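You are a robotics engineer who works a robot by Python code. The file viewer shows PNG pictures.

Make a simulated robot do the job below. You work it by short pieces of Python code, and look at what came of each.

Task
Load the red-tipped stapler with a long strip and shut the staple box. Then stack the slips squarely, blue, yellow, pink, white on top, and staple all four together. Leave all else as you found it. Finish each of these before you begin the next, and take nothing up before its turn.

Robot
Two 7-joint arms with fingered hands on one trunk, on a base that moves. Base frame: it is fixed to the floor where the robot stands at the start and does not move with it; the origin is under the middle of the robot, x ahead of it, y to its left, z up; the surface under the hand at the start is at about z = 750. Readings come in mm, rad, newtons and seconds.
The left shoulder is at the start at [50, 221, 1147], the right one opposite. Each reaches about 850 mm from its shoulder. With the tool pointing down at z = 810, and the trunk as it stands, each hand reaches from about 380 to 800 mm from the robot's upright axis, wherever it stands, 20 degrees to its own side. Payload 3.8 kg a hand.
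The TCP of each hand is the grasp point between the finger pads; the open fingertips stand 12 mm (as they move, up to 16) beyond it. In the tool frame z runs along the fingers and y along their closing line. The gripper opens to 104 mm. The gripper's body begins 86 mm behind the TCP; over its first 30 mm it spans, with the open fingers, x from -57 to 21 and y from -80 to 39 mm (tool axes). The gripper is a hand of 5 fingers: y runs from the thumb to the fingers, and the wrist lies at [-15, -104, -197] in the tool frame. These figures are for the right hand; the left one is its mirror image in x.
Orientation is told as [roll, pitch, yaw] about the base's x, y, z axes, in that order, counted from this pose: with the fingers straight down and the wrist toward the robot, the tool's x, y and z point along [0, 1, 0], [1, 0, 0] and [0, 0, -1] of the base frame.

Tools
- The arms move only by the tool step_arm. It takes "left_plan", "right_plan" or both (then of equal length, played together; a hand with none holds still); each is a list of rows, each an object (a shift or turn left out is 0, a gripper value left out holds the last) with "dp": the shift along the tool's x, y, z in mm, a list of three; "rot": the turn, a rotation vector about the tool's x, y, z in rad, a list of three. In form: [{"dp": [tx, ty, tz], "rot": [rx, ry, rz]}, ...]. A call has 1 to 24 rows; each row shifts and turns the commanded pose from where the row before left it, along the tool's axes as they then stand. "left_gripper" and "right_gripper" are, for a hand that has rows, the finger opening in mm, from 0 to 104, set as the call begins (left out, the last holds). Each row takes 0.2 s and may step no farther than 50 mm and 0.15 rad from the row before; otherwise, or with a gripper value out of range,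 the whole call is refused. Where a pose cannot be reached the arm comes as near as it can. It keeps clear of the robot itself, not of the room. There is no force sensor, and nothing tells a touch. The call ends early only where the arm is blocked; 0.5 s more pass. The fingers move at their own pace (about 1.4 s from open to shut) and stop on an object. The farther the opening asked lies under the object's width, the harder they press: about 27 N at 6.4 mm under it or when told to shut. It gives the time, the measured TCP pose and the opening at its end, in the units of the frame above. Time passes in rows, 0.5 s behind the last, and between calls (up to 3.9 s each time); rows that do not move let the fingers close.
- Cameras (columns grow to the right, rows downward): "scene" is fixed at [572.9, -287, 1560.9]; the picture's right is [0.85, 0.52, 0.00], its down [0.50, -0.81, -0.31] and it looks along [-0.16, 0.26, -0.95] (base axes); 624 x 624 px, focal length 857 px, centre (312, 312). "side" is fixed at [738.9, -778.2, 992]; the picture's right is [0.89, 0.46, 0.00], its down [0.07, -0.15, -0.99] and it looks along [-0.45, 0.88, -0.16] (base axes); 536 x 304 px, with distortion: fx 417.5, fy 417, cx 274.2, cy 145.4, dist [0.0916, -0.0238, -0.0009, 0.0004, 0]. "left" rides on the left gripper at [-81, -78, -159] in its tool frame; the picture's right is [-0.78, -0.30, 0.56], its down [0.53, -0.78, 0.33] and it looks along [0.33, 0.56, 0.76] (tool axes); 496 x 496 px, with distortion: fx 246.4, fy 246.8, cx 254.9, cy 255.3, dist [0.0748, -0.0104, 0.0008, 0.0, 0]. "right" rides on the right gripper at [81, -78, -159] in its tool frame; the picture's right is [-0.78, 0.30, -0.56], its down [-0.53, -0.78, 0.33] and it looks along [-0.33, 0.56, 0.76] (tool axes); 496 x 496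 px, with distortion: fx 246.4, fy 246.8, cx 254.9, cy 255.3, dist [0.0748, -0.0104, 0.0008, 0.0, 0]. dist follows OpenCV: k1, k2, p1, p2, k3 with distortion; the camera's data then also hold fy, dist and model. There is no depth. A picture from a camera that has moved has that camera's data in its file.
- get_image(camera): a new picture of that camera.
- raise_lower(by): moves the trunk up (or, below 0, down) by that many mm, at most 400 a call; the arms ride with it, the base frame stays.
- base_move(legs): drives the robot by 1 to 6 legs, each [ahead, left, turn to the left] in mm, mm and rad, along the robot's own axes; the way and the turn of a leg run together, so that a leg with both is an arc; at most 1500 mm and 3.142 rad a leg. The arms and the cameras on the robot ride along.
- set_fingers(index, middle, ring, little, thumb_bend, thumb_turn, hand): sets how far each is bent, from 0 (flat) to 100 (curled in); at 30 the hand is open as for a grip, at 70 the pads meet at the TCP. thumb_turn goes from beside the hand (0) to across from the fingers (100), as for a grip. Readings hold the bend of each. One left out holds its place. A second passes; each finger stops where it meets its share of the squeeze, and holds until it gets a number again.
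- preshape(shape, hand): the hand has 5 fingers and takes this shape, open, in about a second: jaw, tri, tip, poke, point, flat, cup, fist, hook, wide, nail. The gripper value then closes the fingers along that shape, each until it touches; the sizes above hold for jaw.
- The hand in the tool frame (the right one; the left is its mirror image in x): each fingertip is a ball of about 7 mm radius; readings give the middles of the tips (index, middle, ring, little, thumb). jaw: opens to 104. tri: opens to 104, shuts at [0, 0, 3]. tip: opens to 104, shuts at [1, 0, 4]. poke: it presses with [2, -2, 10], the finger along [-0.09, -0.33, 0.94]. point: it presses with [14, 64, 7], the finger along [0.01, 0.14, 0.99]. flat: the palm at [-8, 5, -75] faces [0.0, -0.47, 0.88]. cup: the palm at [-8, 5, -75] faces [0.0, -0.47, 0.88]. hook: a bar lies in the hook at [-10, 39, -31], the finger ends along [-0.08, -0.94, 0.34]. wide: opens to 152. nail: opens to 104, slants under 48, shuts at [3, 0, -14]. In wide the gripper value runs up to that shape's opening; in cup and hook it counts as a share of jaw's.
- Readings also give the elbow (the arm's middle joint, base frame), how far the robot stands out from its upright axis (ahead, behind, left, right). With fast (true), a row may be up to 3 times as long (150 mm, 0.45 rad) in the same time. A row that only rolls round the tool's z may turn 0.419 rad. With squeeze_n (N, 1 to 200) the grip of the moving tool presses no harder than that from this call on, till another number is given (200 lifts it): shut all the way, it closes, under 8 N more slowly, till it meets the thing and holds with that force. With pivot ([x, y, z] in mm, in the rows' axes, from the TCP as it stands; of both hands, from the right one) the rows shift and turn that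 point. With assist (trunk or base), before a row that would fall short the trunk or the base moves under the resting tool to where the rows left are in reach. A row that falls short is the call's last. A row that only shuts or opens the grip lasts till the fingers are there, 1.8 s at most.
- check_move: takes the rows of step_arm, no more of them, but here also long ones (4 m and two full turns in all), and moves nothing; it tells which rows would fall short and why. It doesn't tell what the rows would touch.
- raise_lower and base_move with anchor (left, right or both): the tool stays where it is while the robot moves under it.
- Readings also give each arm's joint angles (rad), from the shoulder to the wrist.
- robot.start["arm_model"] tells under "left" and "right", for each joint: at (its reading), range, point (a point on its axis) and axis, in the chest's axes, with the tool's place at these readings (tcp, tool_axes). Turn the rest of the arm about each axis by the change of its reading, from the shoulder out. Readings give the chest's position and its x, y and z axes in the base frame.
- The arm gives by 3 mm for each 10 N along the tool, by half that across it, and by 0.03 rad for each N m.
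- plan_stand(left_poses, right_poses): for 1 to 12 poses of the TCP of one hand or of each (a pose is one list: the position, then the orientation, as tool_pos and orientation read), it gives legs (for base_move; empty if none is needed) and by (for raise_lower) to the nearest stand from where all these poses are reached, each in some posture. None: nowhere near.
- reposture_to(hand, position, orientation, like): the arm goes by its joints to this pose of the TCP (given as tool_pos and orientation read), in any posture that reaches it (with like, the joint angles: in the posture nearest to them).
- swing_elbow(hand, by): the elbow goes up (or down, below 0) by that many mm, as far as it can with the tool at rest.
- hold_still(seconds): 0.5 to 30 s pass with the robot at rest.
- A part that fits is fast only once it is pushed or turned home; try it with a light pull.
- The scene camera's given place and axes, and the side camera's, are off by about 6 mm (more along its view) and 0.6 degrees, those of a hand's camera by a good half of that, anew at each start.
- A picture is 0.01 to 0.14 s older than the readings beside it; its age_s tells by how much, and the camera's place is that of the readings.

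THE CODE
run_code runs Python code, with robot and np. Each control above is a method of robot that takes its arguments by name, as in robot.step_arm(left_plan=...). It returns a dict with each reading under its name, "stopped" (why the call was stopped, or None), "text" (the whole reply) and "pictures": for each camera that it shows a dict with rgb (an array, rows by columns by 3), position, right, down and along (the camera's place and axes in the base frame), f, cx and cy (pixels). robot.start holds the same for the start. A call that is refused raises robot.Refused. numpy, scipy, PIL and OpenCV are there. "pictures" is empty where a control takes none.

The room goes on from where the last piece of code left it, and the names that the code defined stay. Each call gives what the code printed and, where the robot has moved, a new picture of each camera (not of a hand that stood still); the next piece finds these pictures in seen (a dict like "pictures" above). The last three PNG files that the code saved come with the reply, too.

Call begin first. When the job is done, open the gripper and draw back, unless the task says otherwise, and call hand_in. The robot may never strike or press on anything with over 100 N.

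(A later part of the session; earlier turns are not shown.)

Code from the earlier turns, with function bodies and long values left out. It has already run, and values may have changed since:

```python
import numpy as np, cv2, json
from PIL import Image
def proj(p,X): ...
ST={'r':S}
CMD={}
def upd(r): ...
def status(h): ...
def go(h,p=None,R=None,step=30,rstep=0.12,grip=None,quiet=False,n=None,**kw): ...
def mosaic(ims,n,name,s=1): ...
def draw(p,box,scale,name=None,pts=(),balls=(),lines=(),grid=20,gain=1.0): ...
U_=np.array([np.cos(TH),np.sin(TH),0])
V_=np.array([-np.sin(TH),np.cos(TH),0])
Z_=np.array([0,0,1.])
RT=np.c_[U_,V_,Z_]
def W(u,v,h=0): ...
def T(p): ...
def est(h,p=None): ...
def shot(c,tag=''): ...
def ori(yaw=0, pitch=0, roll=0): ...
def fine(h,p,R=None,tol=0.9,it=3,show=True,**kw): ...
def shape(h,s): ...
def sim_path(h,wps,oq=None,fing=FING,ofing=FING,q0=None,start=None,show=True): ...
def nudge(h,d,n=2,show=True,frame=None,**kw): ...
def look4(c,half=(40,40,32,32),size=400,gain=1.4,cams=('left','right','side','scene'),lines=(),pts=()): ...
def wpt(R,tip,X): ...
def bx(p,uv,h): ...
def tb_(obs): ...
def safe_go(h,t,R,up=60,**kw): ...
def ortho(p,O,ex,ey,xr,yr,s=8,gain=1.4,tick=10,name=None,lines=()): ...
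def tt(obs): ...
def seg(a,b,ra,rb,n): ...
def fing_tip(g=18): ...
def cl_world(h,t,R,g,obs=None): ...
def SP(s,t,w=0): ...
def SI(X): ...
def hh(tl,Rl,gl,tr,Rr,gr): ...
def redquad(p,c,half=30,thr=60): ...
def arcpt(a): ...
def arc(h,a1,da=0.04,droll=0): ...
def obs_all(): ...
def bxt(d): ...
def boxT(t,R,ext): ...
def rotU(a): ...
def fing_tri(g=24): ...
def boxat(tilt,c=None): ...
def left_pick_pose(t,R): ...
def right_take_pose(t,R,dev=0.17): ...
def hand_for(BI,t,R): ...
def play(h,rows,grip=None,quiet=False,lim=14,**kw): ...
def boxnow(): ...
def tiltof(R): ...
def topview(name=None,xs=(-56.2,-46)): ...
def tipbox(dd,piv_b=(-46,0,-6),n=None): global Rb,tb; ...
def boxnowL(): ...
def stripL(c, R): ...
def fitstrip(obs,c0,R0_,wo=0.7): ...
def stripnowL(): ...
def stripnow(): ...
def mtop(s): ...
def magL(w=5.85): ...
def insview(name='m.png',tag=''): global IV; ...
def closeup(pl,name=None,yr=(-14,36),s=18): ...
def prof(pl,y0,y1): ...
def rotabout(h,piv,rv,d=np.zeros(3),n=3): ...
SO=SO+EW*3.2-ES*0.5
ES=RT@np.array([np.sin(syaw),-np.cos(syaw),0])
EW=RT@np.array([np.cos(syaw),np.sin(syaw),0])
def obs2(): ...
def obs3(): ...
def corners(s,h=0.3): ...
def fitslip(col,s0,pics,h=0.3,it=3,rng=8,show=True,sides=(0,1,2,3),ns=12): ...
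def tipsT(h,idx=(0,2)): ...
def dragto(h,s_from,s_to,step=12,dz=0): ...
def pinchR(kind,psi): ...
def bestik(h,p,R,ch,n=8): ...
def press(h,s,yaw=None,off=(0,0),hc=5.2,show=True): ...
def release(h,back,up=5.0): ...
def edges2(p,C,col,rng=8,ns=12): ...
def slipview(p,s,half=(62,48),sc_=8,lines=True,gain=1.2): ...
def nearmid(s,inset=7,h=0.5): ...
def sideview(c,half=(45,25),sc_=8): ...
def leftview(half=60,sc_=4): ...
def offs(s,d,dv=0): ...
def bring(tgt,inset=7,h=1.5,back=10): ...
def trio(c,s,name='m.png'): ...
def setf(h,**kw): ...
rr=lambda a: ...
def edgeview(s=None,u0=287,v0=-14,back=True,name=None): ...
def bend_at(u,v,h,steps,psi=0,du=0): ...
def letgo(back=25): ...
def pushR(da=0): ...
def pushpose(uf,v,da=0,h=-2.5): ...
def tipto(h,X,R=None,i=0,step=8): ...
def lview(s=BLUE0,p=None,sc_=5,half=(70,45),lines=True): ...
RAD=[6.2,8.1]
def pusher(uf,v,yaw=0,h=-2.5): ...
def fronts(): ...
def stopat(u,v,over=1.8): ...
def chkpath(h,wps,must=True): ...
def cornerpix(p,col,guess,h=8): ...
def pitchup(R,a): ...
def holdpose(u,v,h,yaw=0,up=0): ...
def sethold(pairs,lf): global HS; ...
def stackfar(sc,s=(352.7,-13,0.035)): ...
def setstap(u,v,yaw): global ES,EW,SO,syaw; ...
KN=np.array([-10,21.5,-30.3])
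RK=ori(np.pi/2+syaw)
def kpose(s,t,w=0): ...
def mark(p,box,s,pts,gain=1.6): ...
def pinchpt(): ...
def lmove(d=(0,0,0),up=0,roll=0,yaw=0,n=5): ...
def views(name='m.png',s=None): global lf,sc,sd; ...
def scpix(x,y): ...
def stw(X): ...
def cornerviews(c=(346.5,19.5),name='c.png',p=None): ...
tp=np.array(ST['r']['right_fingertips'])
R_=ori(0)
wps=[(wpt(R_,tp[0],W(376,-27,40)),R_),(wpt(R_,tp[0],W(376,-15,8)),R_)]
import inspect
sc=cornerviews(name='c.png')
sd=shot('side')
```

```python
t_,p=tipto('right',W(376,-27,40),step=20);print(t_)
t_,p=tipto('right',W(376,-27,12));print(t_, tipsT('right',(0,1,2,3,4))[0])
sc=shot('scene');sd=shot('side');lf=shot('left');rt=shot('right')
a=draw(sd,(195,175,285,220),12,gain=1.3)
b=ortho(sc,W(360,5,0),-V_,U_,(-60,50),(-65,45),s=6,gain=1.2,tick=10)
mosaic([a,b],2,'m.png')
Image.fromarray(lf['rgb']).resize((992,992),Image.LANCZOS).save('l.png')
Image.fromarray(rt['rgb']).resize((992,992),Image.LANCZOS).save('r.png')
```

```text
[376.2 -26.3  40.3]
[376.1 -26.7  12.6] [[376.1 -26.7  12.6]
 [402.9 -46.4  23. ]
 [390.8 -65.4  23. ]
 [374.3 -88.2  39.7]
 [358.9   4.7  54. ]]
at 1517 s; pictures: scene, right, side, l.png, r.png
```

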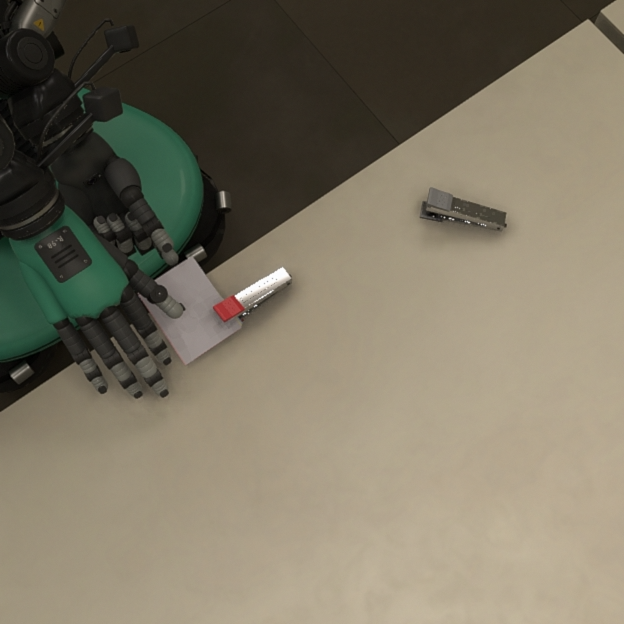

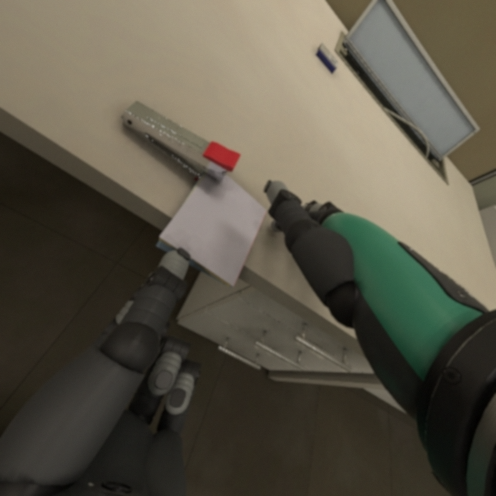

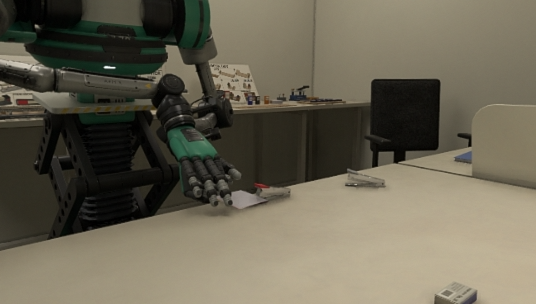

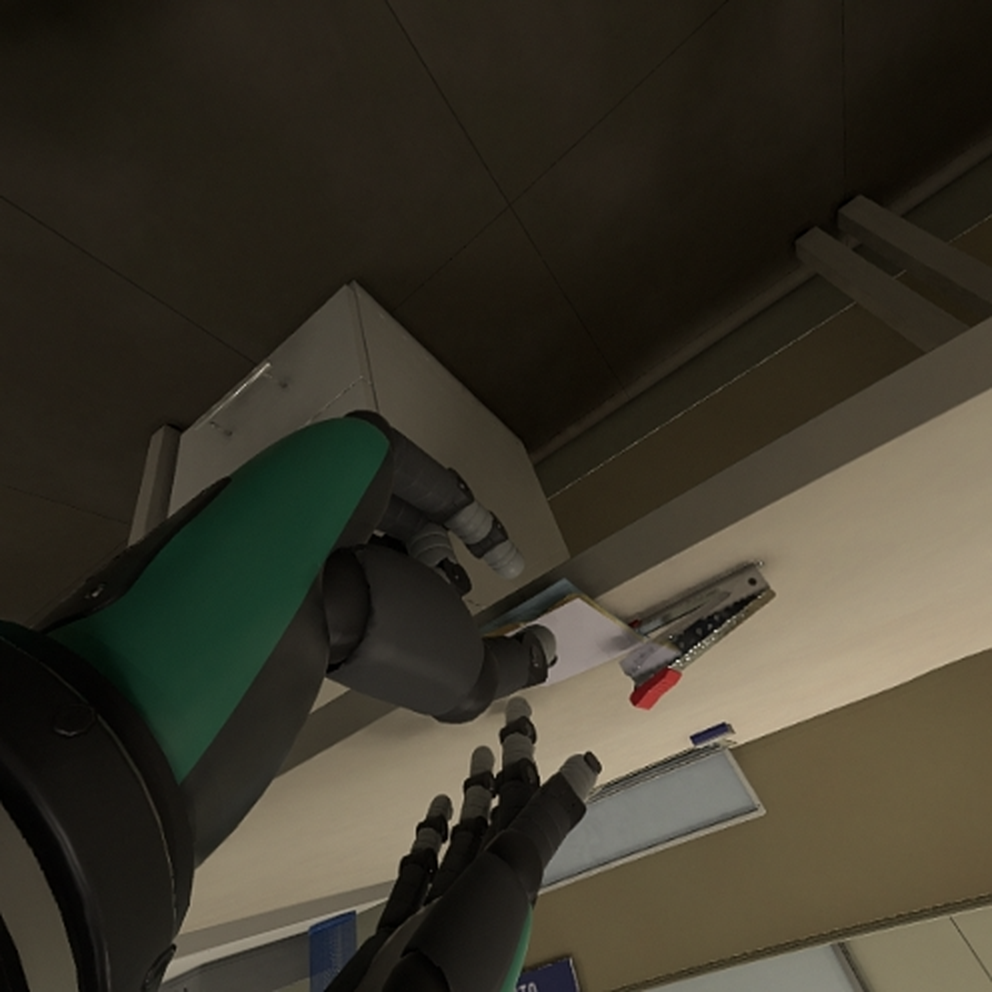

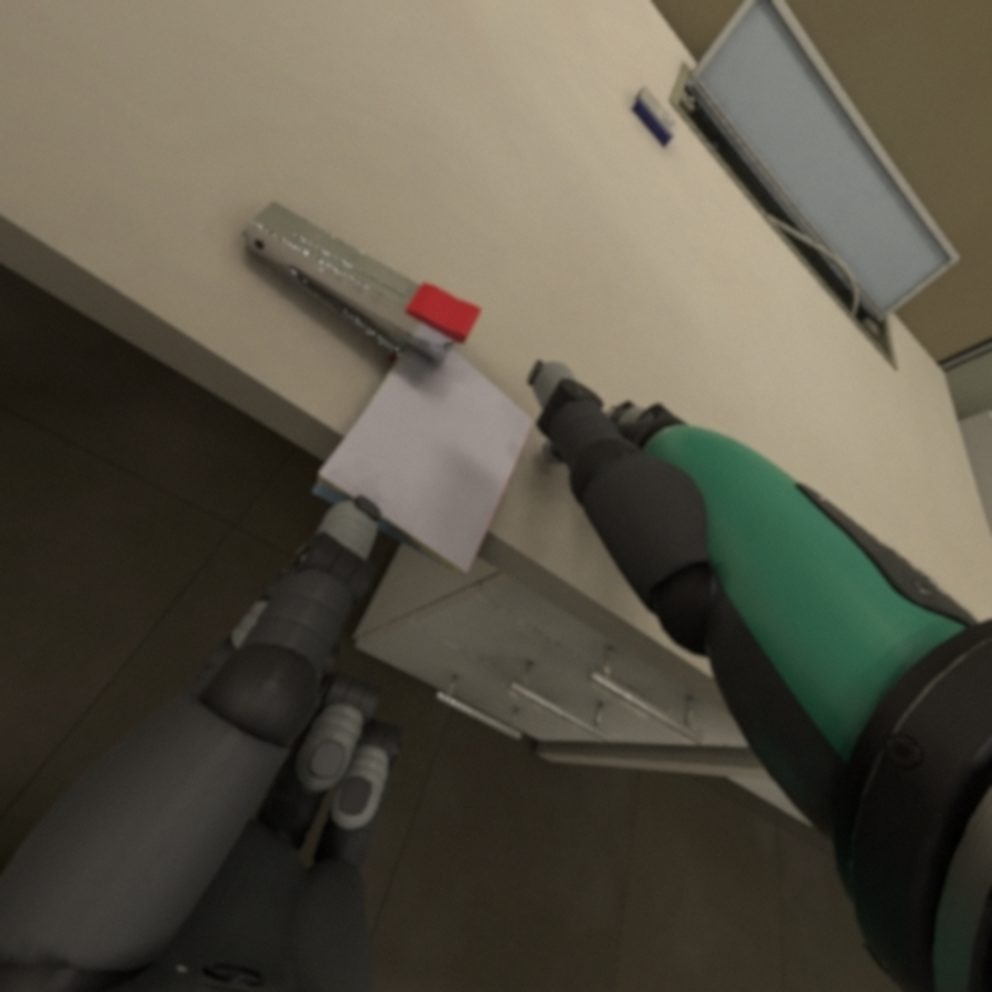

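```python
t_,p=tipto('right',W(376,-25,7.6));print(t_)
def nudge(h,d,n=3):
    go(h,CMD[h][0]+RT@np.array(d,float),quiet=True,n=n);t_,p=tipsT(h,(0,));print(h,'tip',t_[0],p['tips'][0]);return t_[0]
def look2(name='m.png'):
    global sc,sd,lf
    sc=cornerviews(name='c.png');sd=shot('side');lf=shot('left')
    a=draw(sd,(205,178,285,220),11,gain=1.3)
    b=draw(lf,(235,280,335,360),7,gain=1.4)
    mosaic([a,b],2,name)
nudge('right',(0,-20.5-t_[1],0))
look2()
```

```text
[376.3 -24.9   8. ]
right tip [378.2 -19.9  10.1] [ 8.4 74.5 -5.6]
at 1519 s; pictures: scene, right, side, c.png, m.png
```

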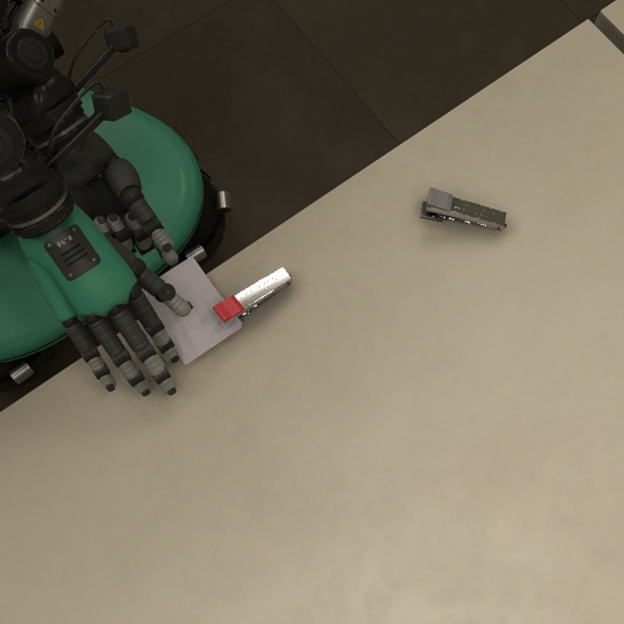

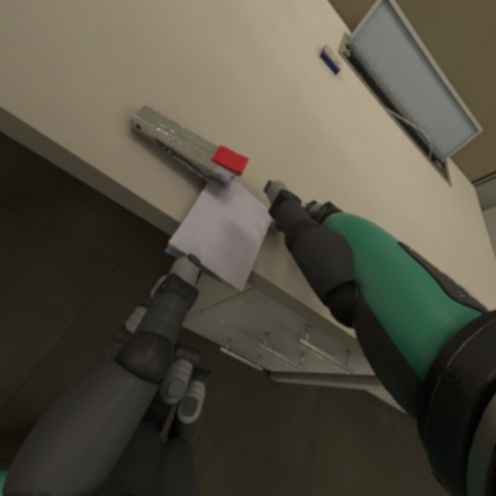

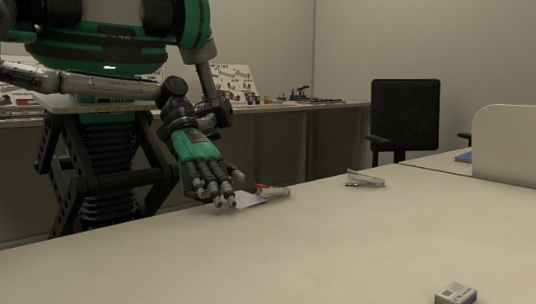

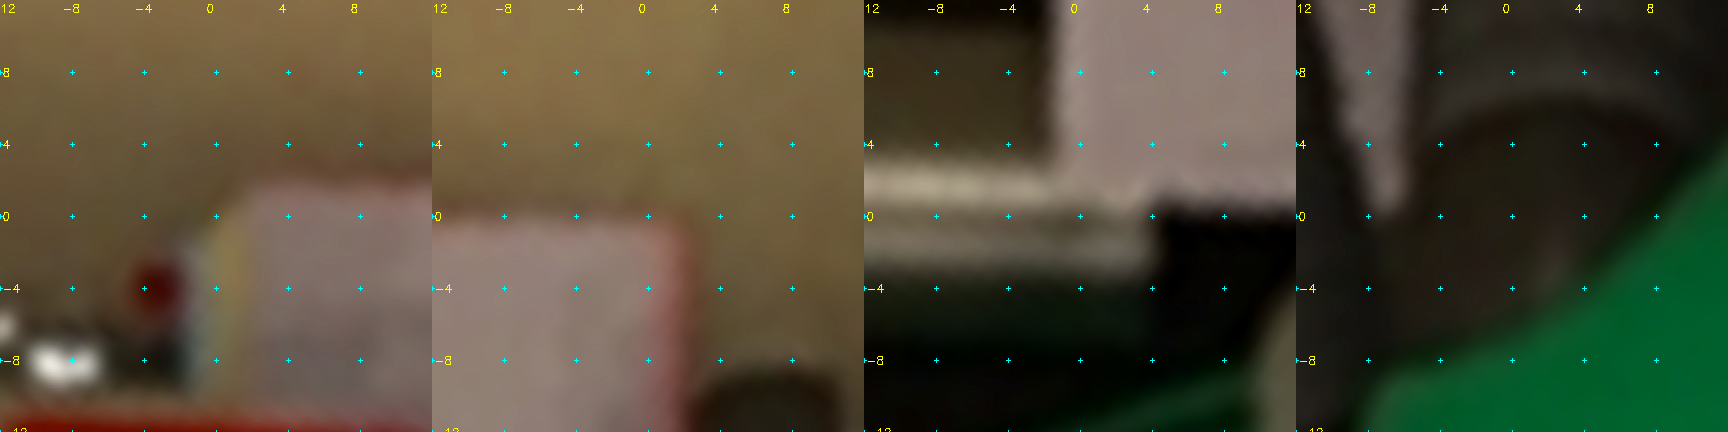

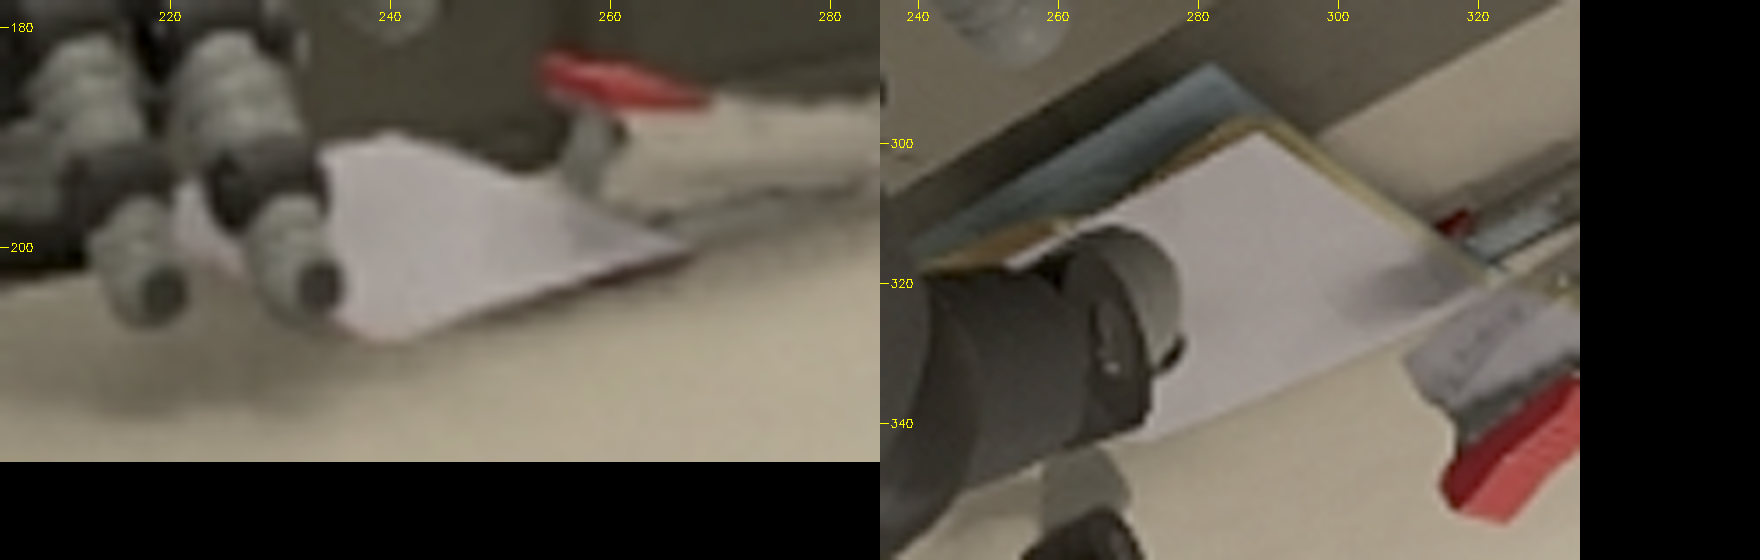

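```python
t_=nudge('right',(0,0,-2.7))
t_=nudge('right',(0,1.5,min(0,7.5-t_[2])))
look2()
```

```text
right tip [378.3 -21.5   6.2] [ 6.4 74.9 -6.3]
right tip [378.9 -19.1   5.7] [ 6.9 77.  -6.1]
at 1523 s; pictures: scene, right, side, c.png, m.png
```

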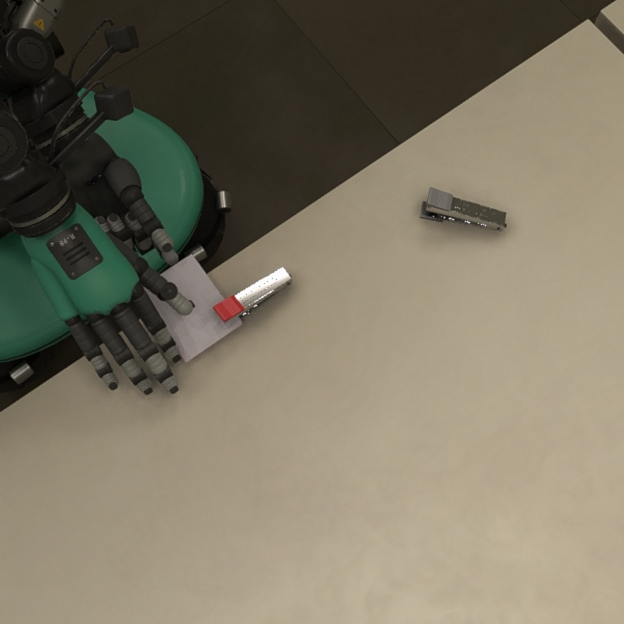

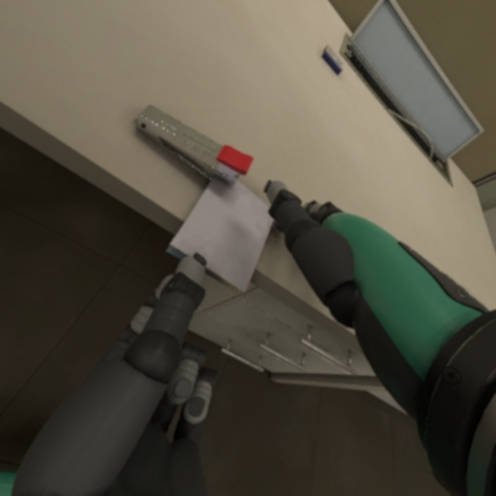

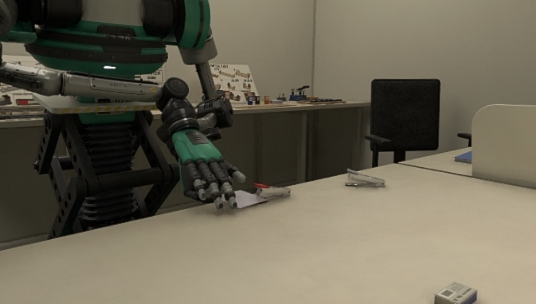

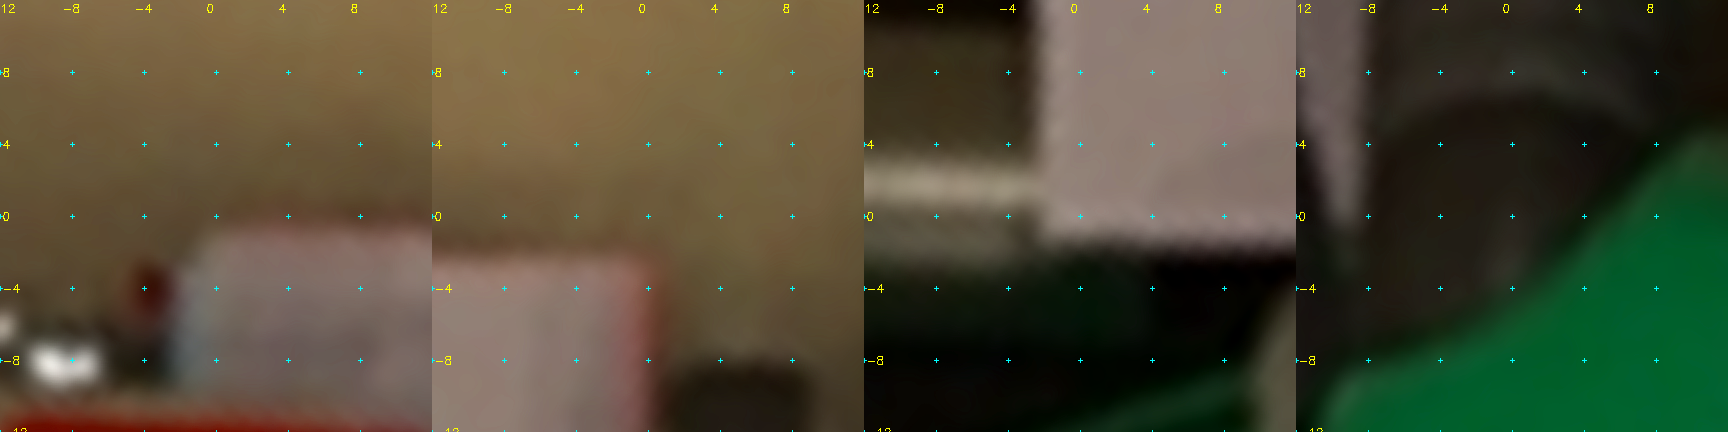

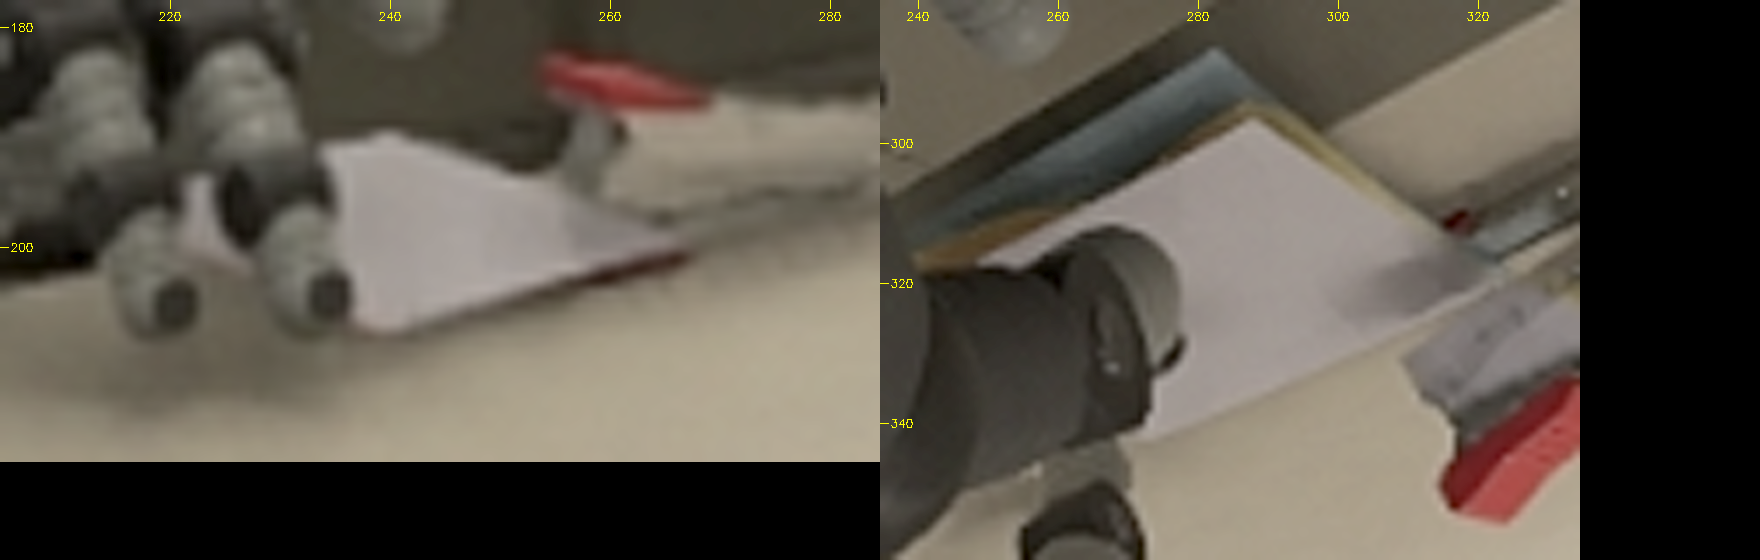

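```python
t_=nudge('right',(0,-4,0.8),n=4)
t_=nudge('right',(0,-5,6),n=4)
go('right',CMD['right'][0]+RT@np.array([0,-25,35.]),quiet=True,step=15)
go('right',W(330,-125,85),quiet=True,step=20)
look2()
Image.fromarray(ortho(sc,W(345,20,3),-V_,U_,(-45,45),(-55,55),s=10,gain=1.1,tick=10)).save('a.png')
```

```text
right tip [377.  -21.9   7.1] [ 7.9 75.5 -5.2]
right tip [375.9 -27.9  12.4] [ 7.6 73.7 -5. ]
at 1527 s; pictures: scene, right, side, c.png, m.png, a.png
```

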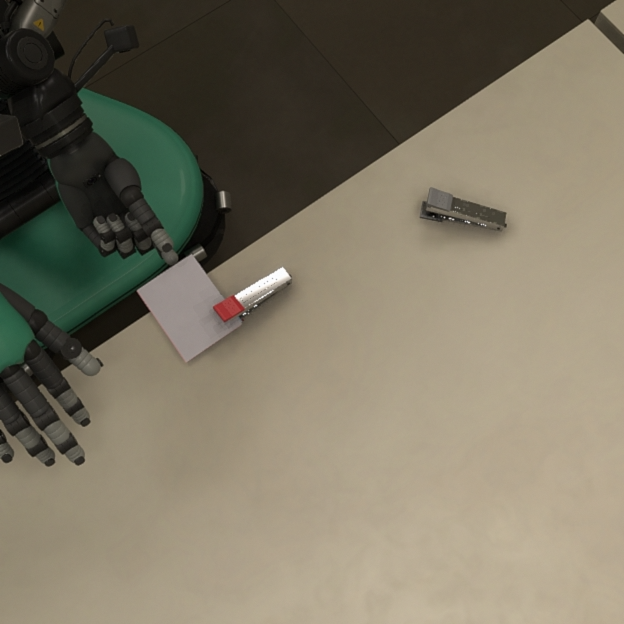

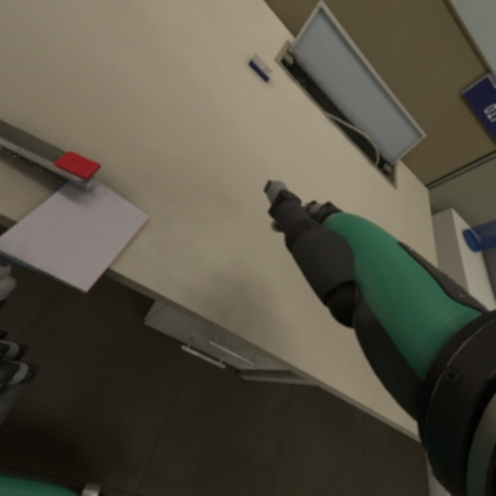

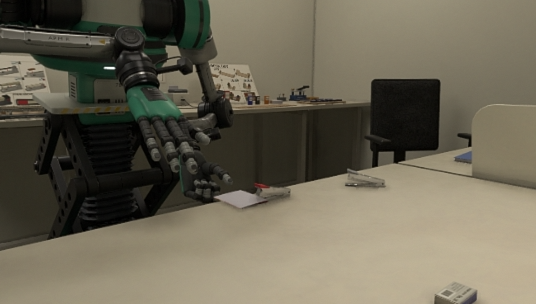

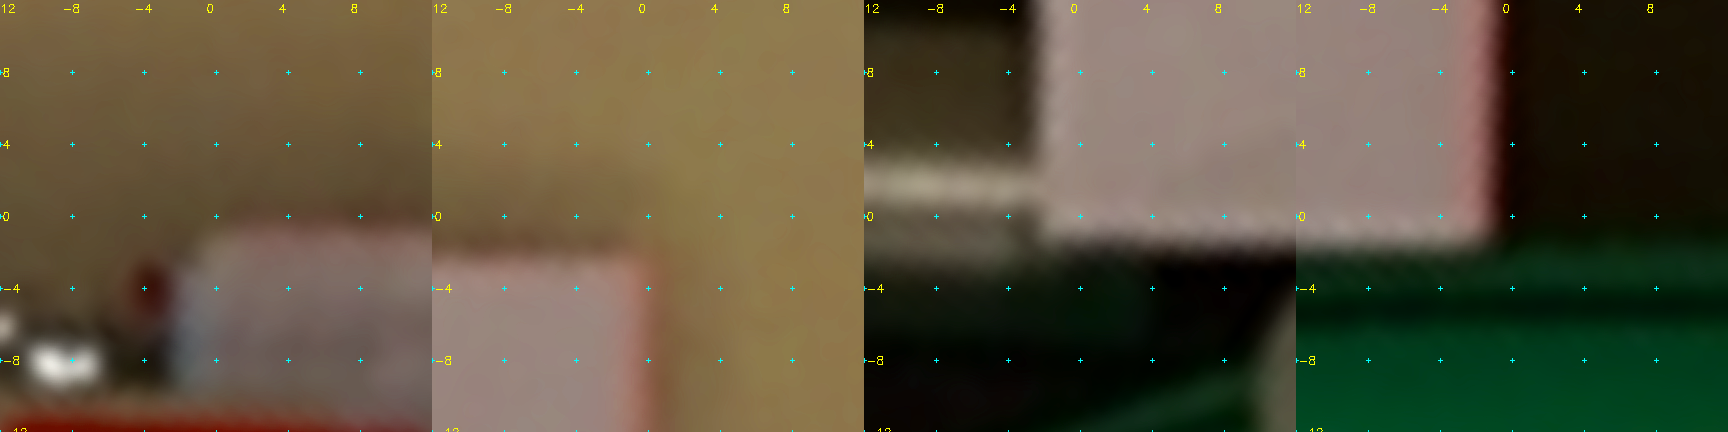

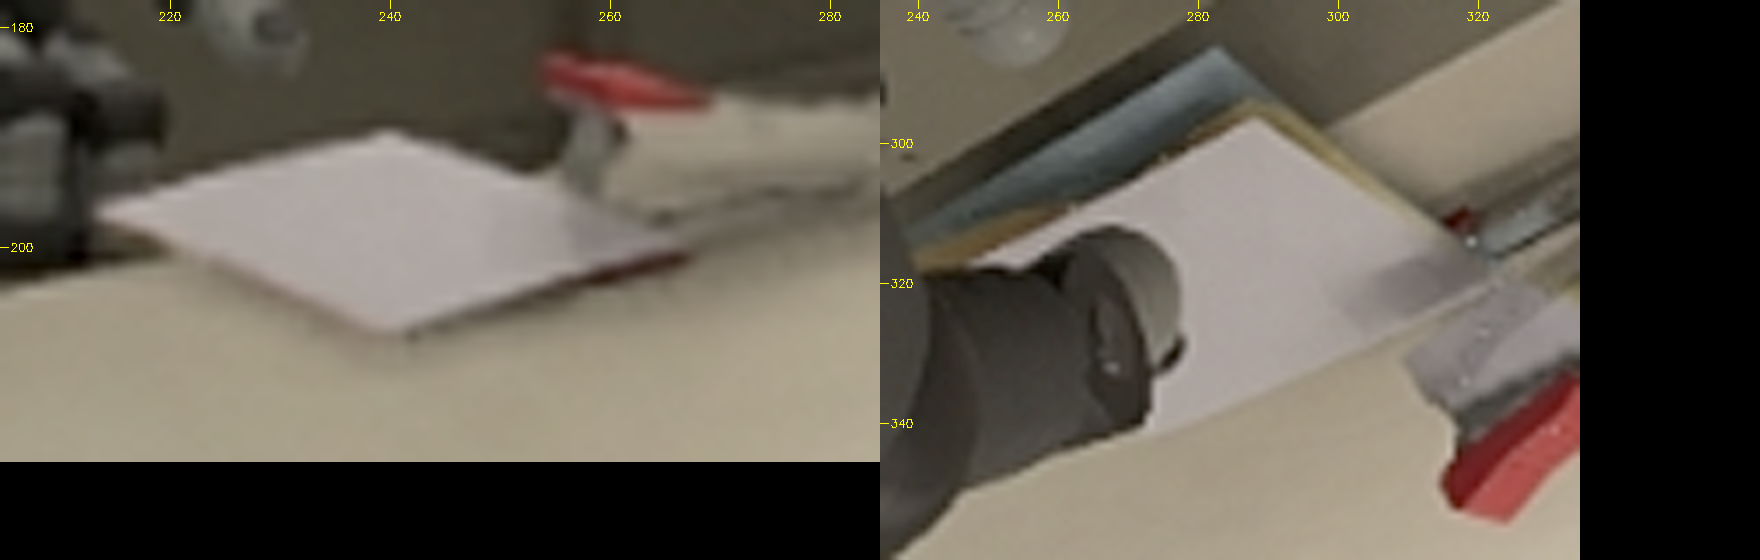

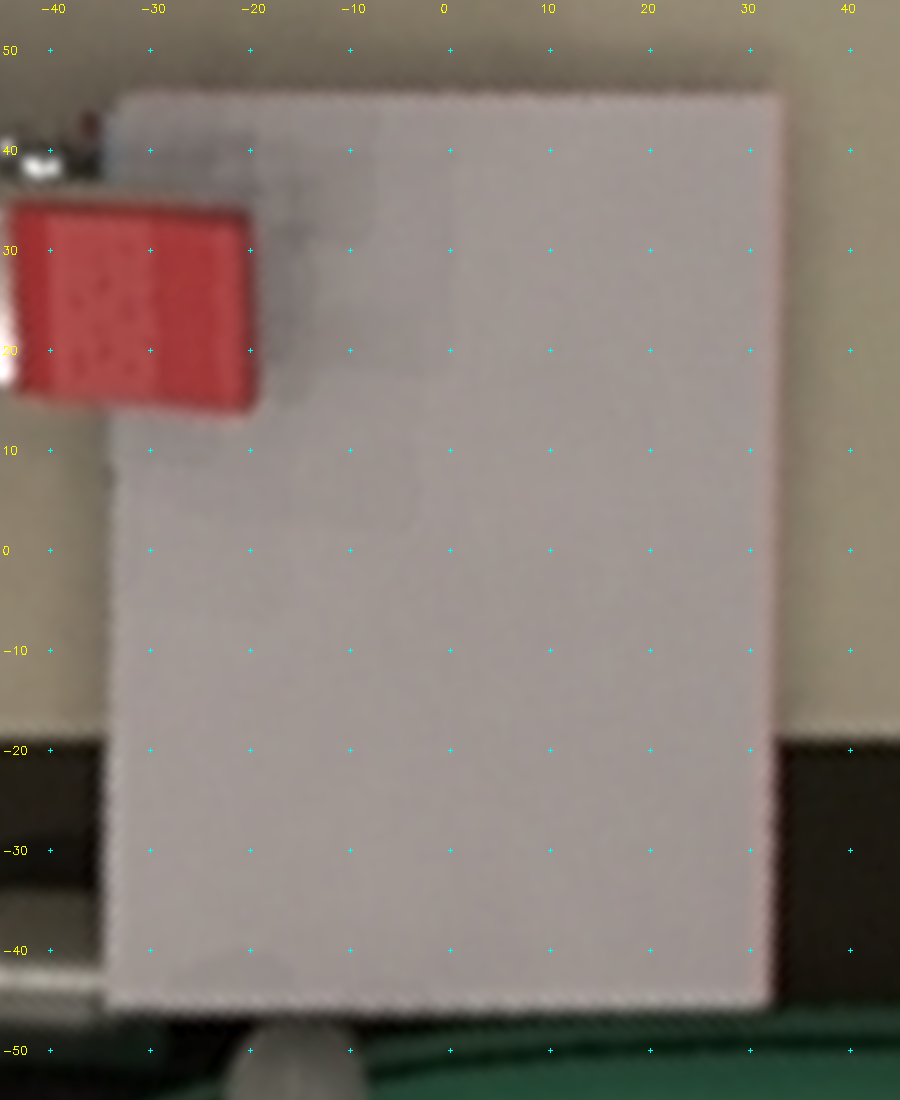

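```python
go('right',W(330,-125,150),quiet=True,step=25)
shape('right','fist');setf('right',index=100,middle=100,ring=100,little=100);print(setf('right',thumb_bend=85,thumb_turn=0))
print('KN',KN,'RK',RK.round(2),'SO',T(SO))
chkpath('right',[(kpose(170,110),RK),(kpose(170,75),RK),(kpose(70,70),RK),(kpose(70,50),RK),(kpose(75,5),RK)],must=False)
```

```text
[[  5.5  -5.  -58.1]
 [ -9.7  -7.  -57.7]
 [-24.6 -10.2 -62.4]
 [-37.3 -10.1 -67.5]
 [ 38.3  19.3 -19.4]]
KN [-10.   21.5 -30.3] RK [[-0.94  0.35  0.  ]
 [ 0.35  0.94  0.  ]
 [ 0.    0.   -1.  ]] SO [376.5 117.8   0. ]
11 every row is in reach
at 1531 s; pictures: scene, right, side
```

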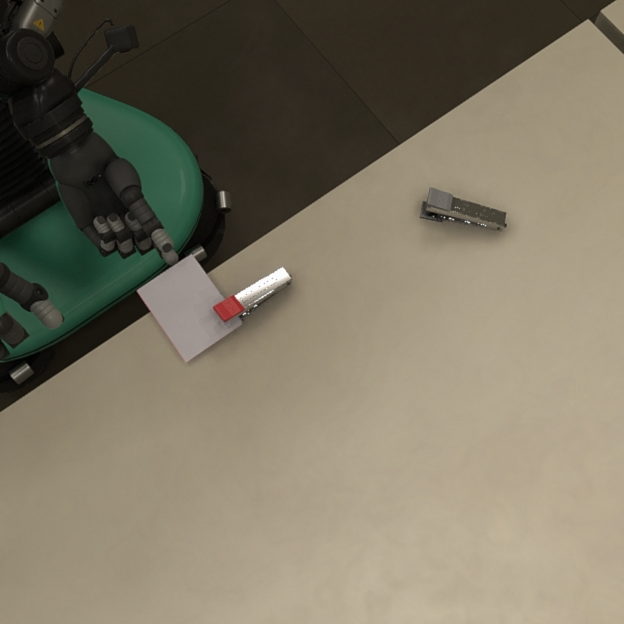

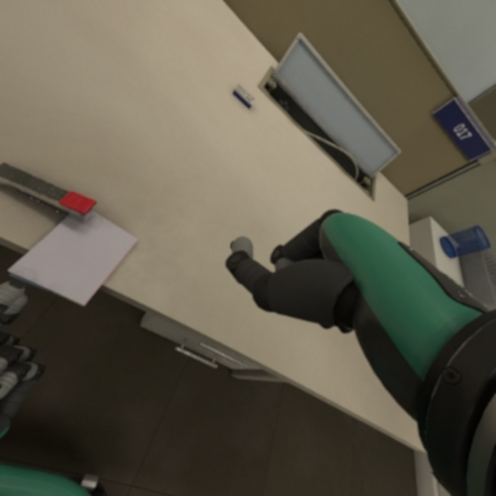

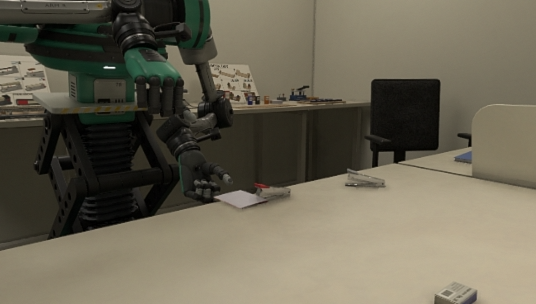

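```python
for b,tn in((60,0),(35,0),(10,0),(0,0)):
    print(b,tn,setf('right',thumb_bend=b,thumb_turn=tn).tolist(),ST['r']['right_bend'])
print(RAD)
```

```text
60 0 [[5.5, -5.0, -58.1], [-9.7, -7.0, -57.7], [-24.6, -10.2, -62.4], [-37.3, -10.1, -67.5], [74.8, -10.4, -28.0]] [100.0, 100.0, 100.0, 100.0, 37.0, 39.0]
35 0 [[5.5, -5.0, -58.1], [-9.7, -7.0, -57.7], [-24.6, -10.2, -62.4], [-37.3, -10.1, -67.5], [107.6, -24.1, -74.3]] [100.0, 100.0, 100.0, 100.0, 35.0, 5.0]
10 0 [[5.5, -5.0, -58.1], [-9.7, -7.0, -57.7], [-24.6, -10.2, -62.4], [-37.3, -10.1, -67.5], [107.8, -41.3, -86.4]] [100.0, 100.0, 100.0, 100.0, 13.0, 0.0]
0 0 [[5.5, -5.0, -58.1], [-9.7, -7.0, -57.7], [-24.6, -10.2, -62.4], [-37.3, -10.1, -67.5], [107.0, -45.8, -90.5]] [100.0, 100.0, 100.0, 100.0, 0.0, 0.0]
[6.2, 8.1]
at 1536 s; pictures: scene, right, side
```

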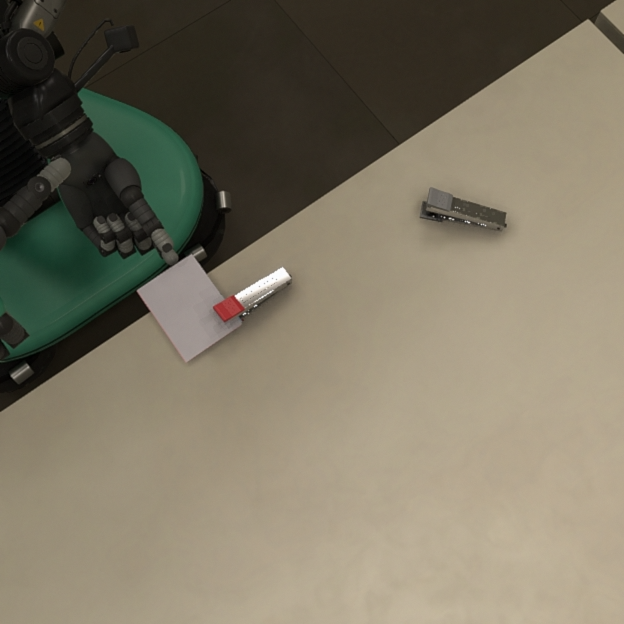

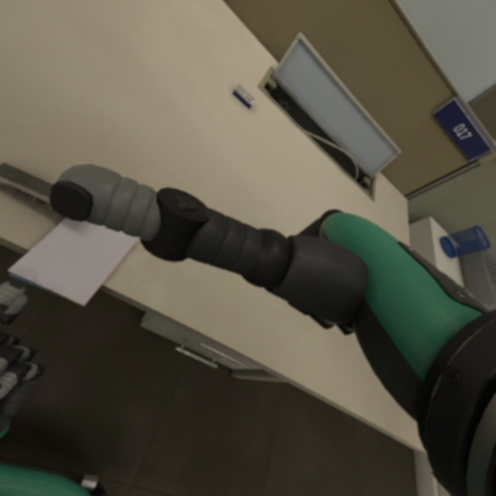

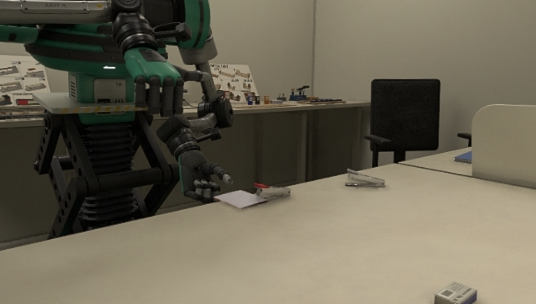

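```python
for b,tn in((60,0),(60,0),(85,0),(85,0),(100,0),(100,0)):
    print(b,tn,setf('right',thumb_bend=b,thumb_turn=tn)[4].tolist(),ST['r']['right_bend'])
```

```text
60 0 [97.4, 3.1, -66.5] [100.0, 100.0, 100.0, 100.0, 45.0, 6.0]
60 0 [95.9, 5.6, -65.8] [100.0, 100.0, 100.0, 100.0, 44.0, 8.0]
85 0 [68.0, 34.7, -55.0] [100.0, 100.0, 100.0, 100.0, 87.0, 11.0]
85 0 [67.9, 35.2, -54.4] [100.0, 100.0, 100.0, 100.0, 84.0, 7.0]
100 0 [40.1, 43.3, -52.7] [100.0, 100.0, 100.0, 100.0, 100.0, 9.0]
100 0 [40.1, 43.3, -52.7] [100.0, 100.0, 100.0, 100.0, 99.0, 9.0]
at 1541 s; pictures: scene, right, side
```

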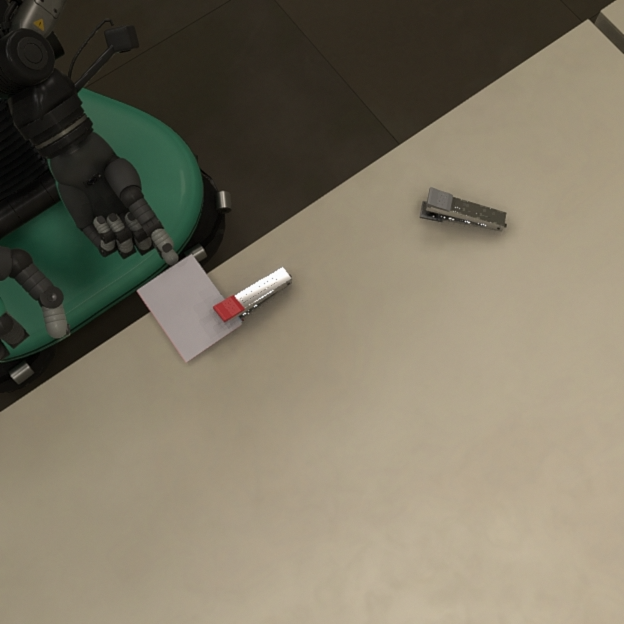

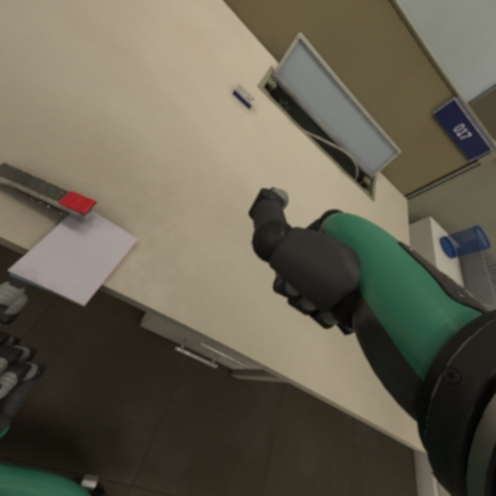

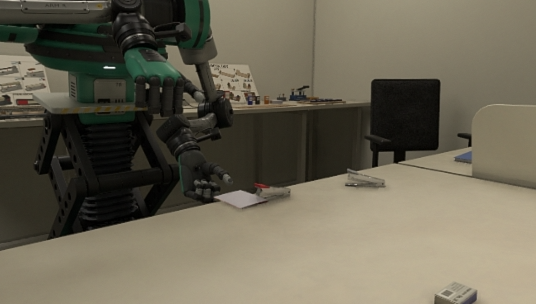

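```python
go('left',W(262,40,4),quiet=True,step=10)
wps=[(kpose(170,110),RK),(kpose(170,75),RK),(kpose(70,70),RK),(kpose(70,50),RK),(kpose(74,15),RK)]
sim_path('right',wps)
chkpath('right',wps)
go('right',kpose(170,110),RK,quiet=True,step=25);go('right',kpose(70,75),RK,quiet=True,step=20)
fine('right',kpose(70,50),RK,step=8)
def kn():
    t,R=est('right');X=t+R@KN-SO;return np.array([X@ES,X@Z_,X@EW]).round(1)
def presslook(name='m.png'):
    global sc,sd,lf,rt
    sd=shot('side');lf=shot('left');rt=shot('right')
    t,R=est('right');K=t+R@KN
    c=proj(lf,SP(62,20,0)).ravel();a=draw(lf,(c[0]-55,c[1]-45,c[0]+55,c[1]+45),8,gain=1.4,pts=[K])
    b=draw(sd,(225,160,305,215),12,gain=1.3,pts=[K])
    mosaic([a,b],2,name);X=CMD['right'][0]+CMD['right'][1]@KN-SO
    print('knuckle s,t,w',kn(),'cmd',np.array([X@ES,X@Z_,X@EW]).round(1),'mid tip',ST['r']['right_fingertips'][1],ST['r']['right_bend'])
presslook()
```

```text
leg: ikerr 0.0 0.000 margin 0.42 clear 145 h 68 [ 1.2   0.5  -1.16  1.36  1.61 -1.19 -0.93]
  leg: ikerr 0.0 0.000 margin 0.83 clear 129 h 33 [ 1.13  0.47 -1.13  1.3   1.56 -1.17 -0.99]
  leg: ikerr 0.0 0.000 margin 0.61 clear 89 h 28 [ 1.14  0.21 -1.14  1.14  1.43 -1.14 -0.89]
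  leg: ikerr 0.0 0.000 margin 0.59 clear 85 h 8 [ 1.11  0.18 -1.13  1.09  1.41 -1.12 -0.93]
  leg: ikerr 0.0 0.000 margin 0.56 clear 82 h -27 [ 1.06  0.15 -1.11  1.01  1.4  -1.08 -1.02]
11 every row is in reach
right at [370.1    25.668  19.234] err [ 0.575 -0.352 -0.466] 0.005 k 2 gap 44.1 q [ 1.29  0.24 -1.44  1.09  1.71 -0.96 -0.93]
knuckle s,t,w [70.5 49.6  0.7] cmd [70. 50.  0.] mid tip [-9.7, -7.0, -57.7] [100.0, 100.0, 100.0, 100.0, 100.0, 9.0]
at 1550 s; pictures: scene, right, left, side, m.png
```

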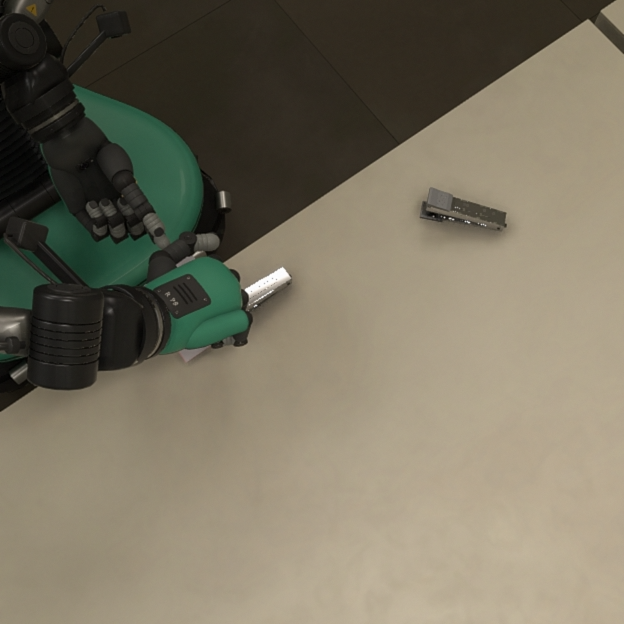

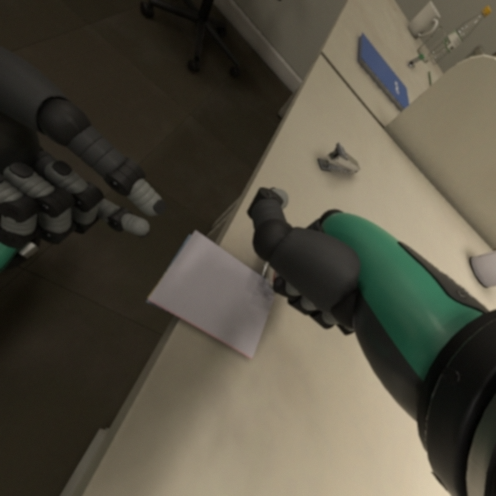

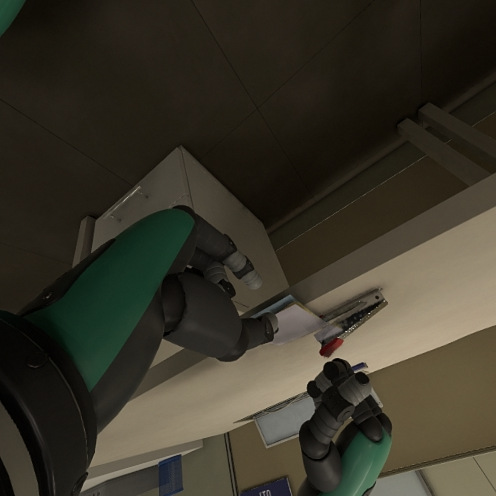

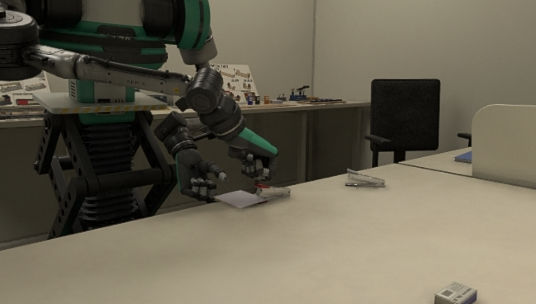

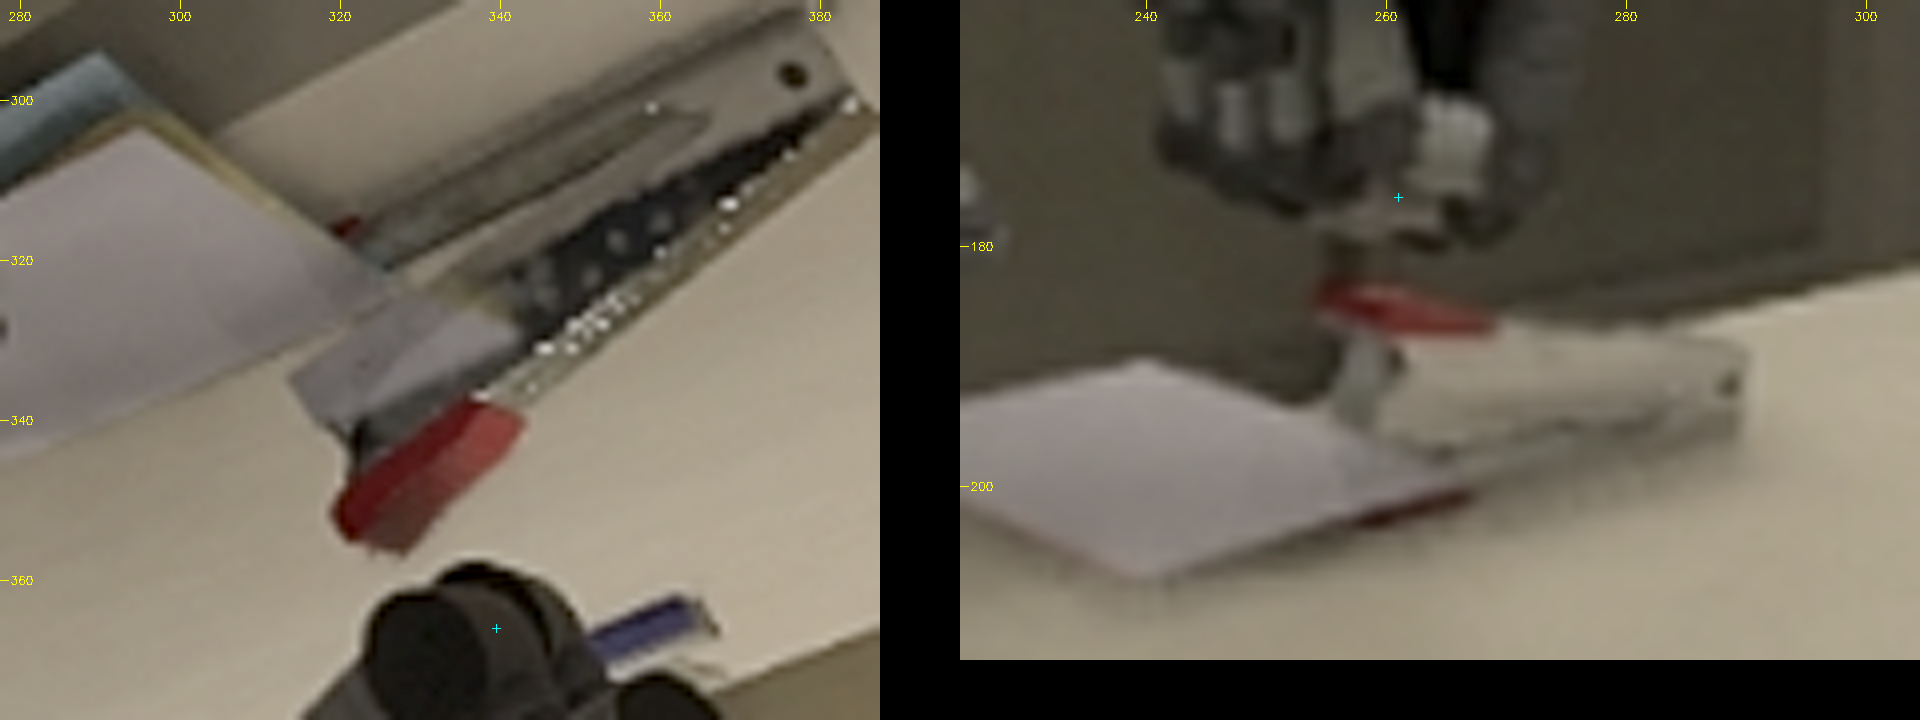

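```python
def kstep(ds,dt,dw=0,n=None,lim=14):
    d=ES*ds+Z_*dt+EW*dw
    go('right',CMD['right'][0]+d,quiet=True,n=n or max(2,int(abs(dt)/1.5)),lim=lim)
    X=CMD['right'][0]+CMD['right'][1]@KN-SO
    print('knuckle',kn(),'cmd',np.array([X@ES,X@Z_,X@EW]).round(1),'mid',ST['r']['right_fingertips'][1],'stop',ST['r']['stopped'])
kstep(-0.5,-8,-0.4);kstep(0.6,-4);kstep(0.8,-4)
presslook()
```

```text
knuckle [71.1 43.   1. ] cmd [69.5 42.  -0.4] mid [-9.7, -7.0, -57.7] stop None
knuckle [71.4 38.7 -0.1] cmd [70.1 38.  -0.4] mid [-9.5, -7.8, -56.8] stop None
knuckle [71.5 36.7 -0. ] cmd [70.9 34.  -0.4] mid [-9.5, -7.8, -56.8] stop None
knuckle s,t,w [71.5 36.7 -0. ] cmd [70.9 34.  -0.4] mid tip [-9.5, -7.8, -56.8] [100.0, 100.0, 100.0, 100.0, 100.0, 9.0]
at 1553 s; pictures: scene, right, side, m.png
```

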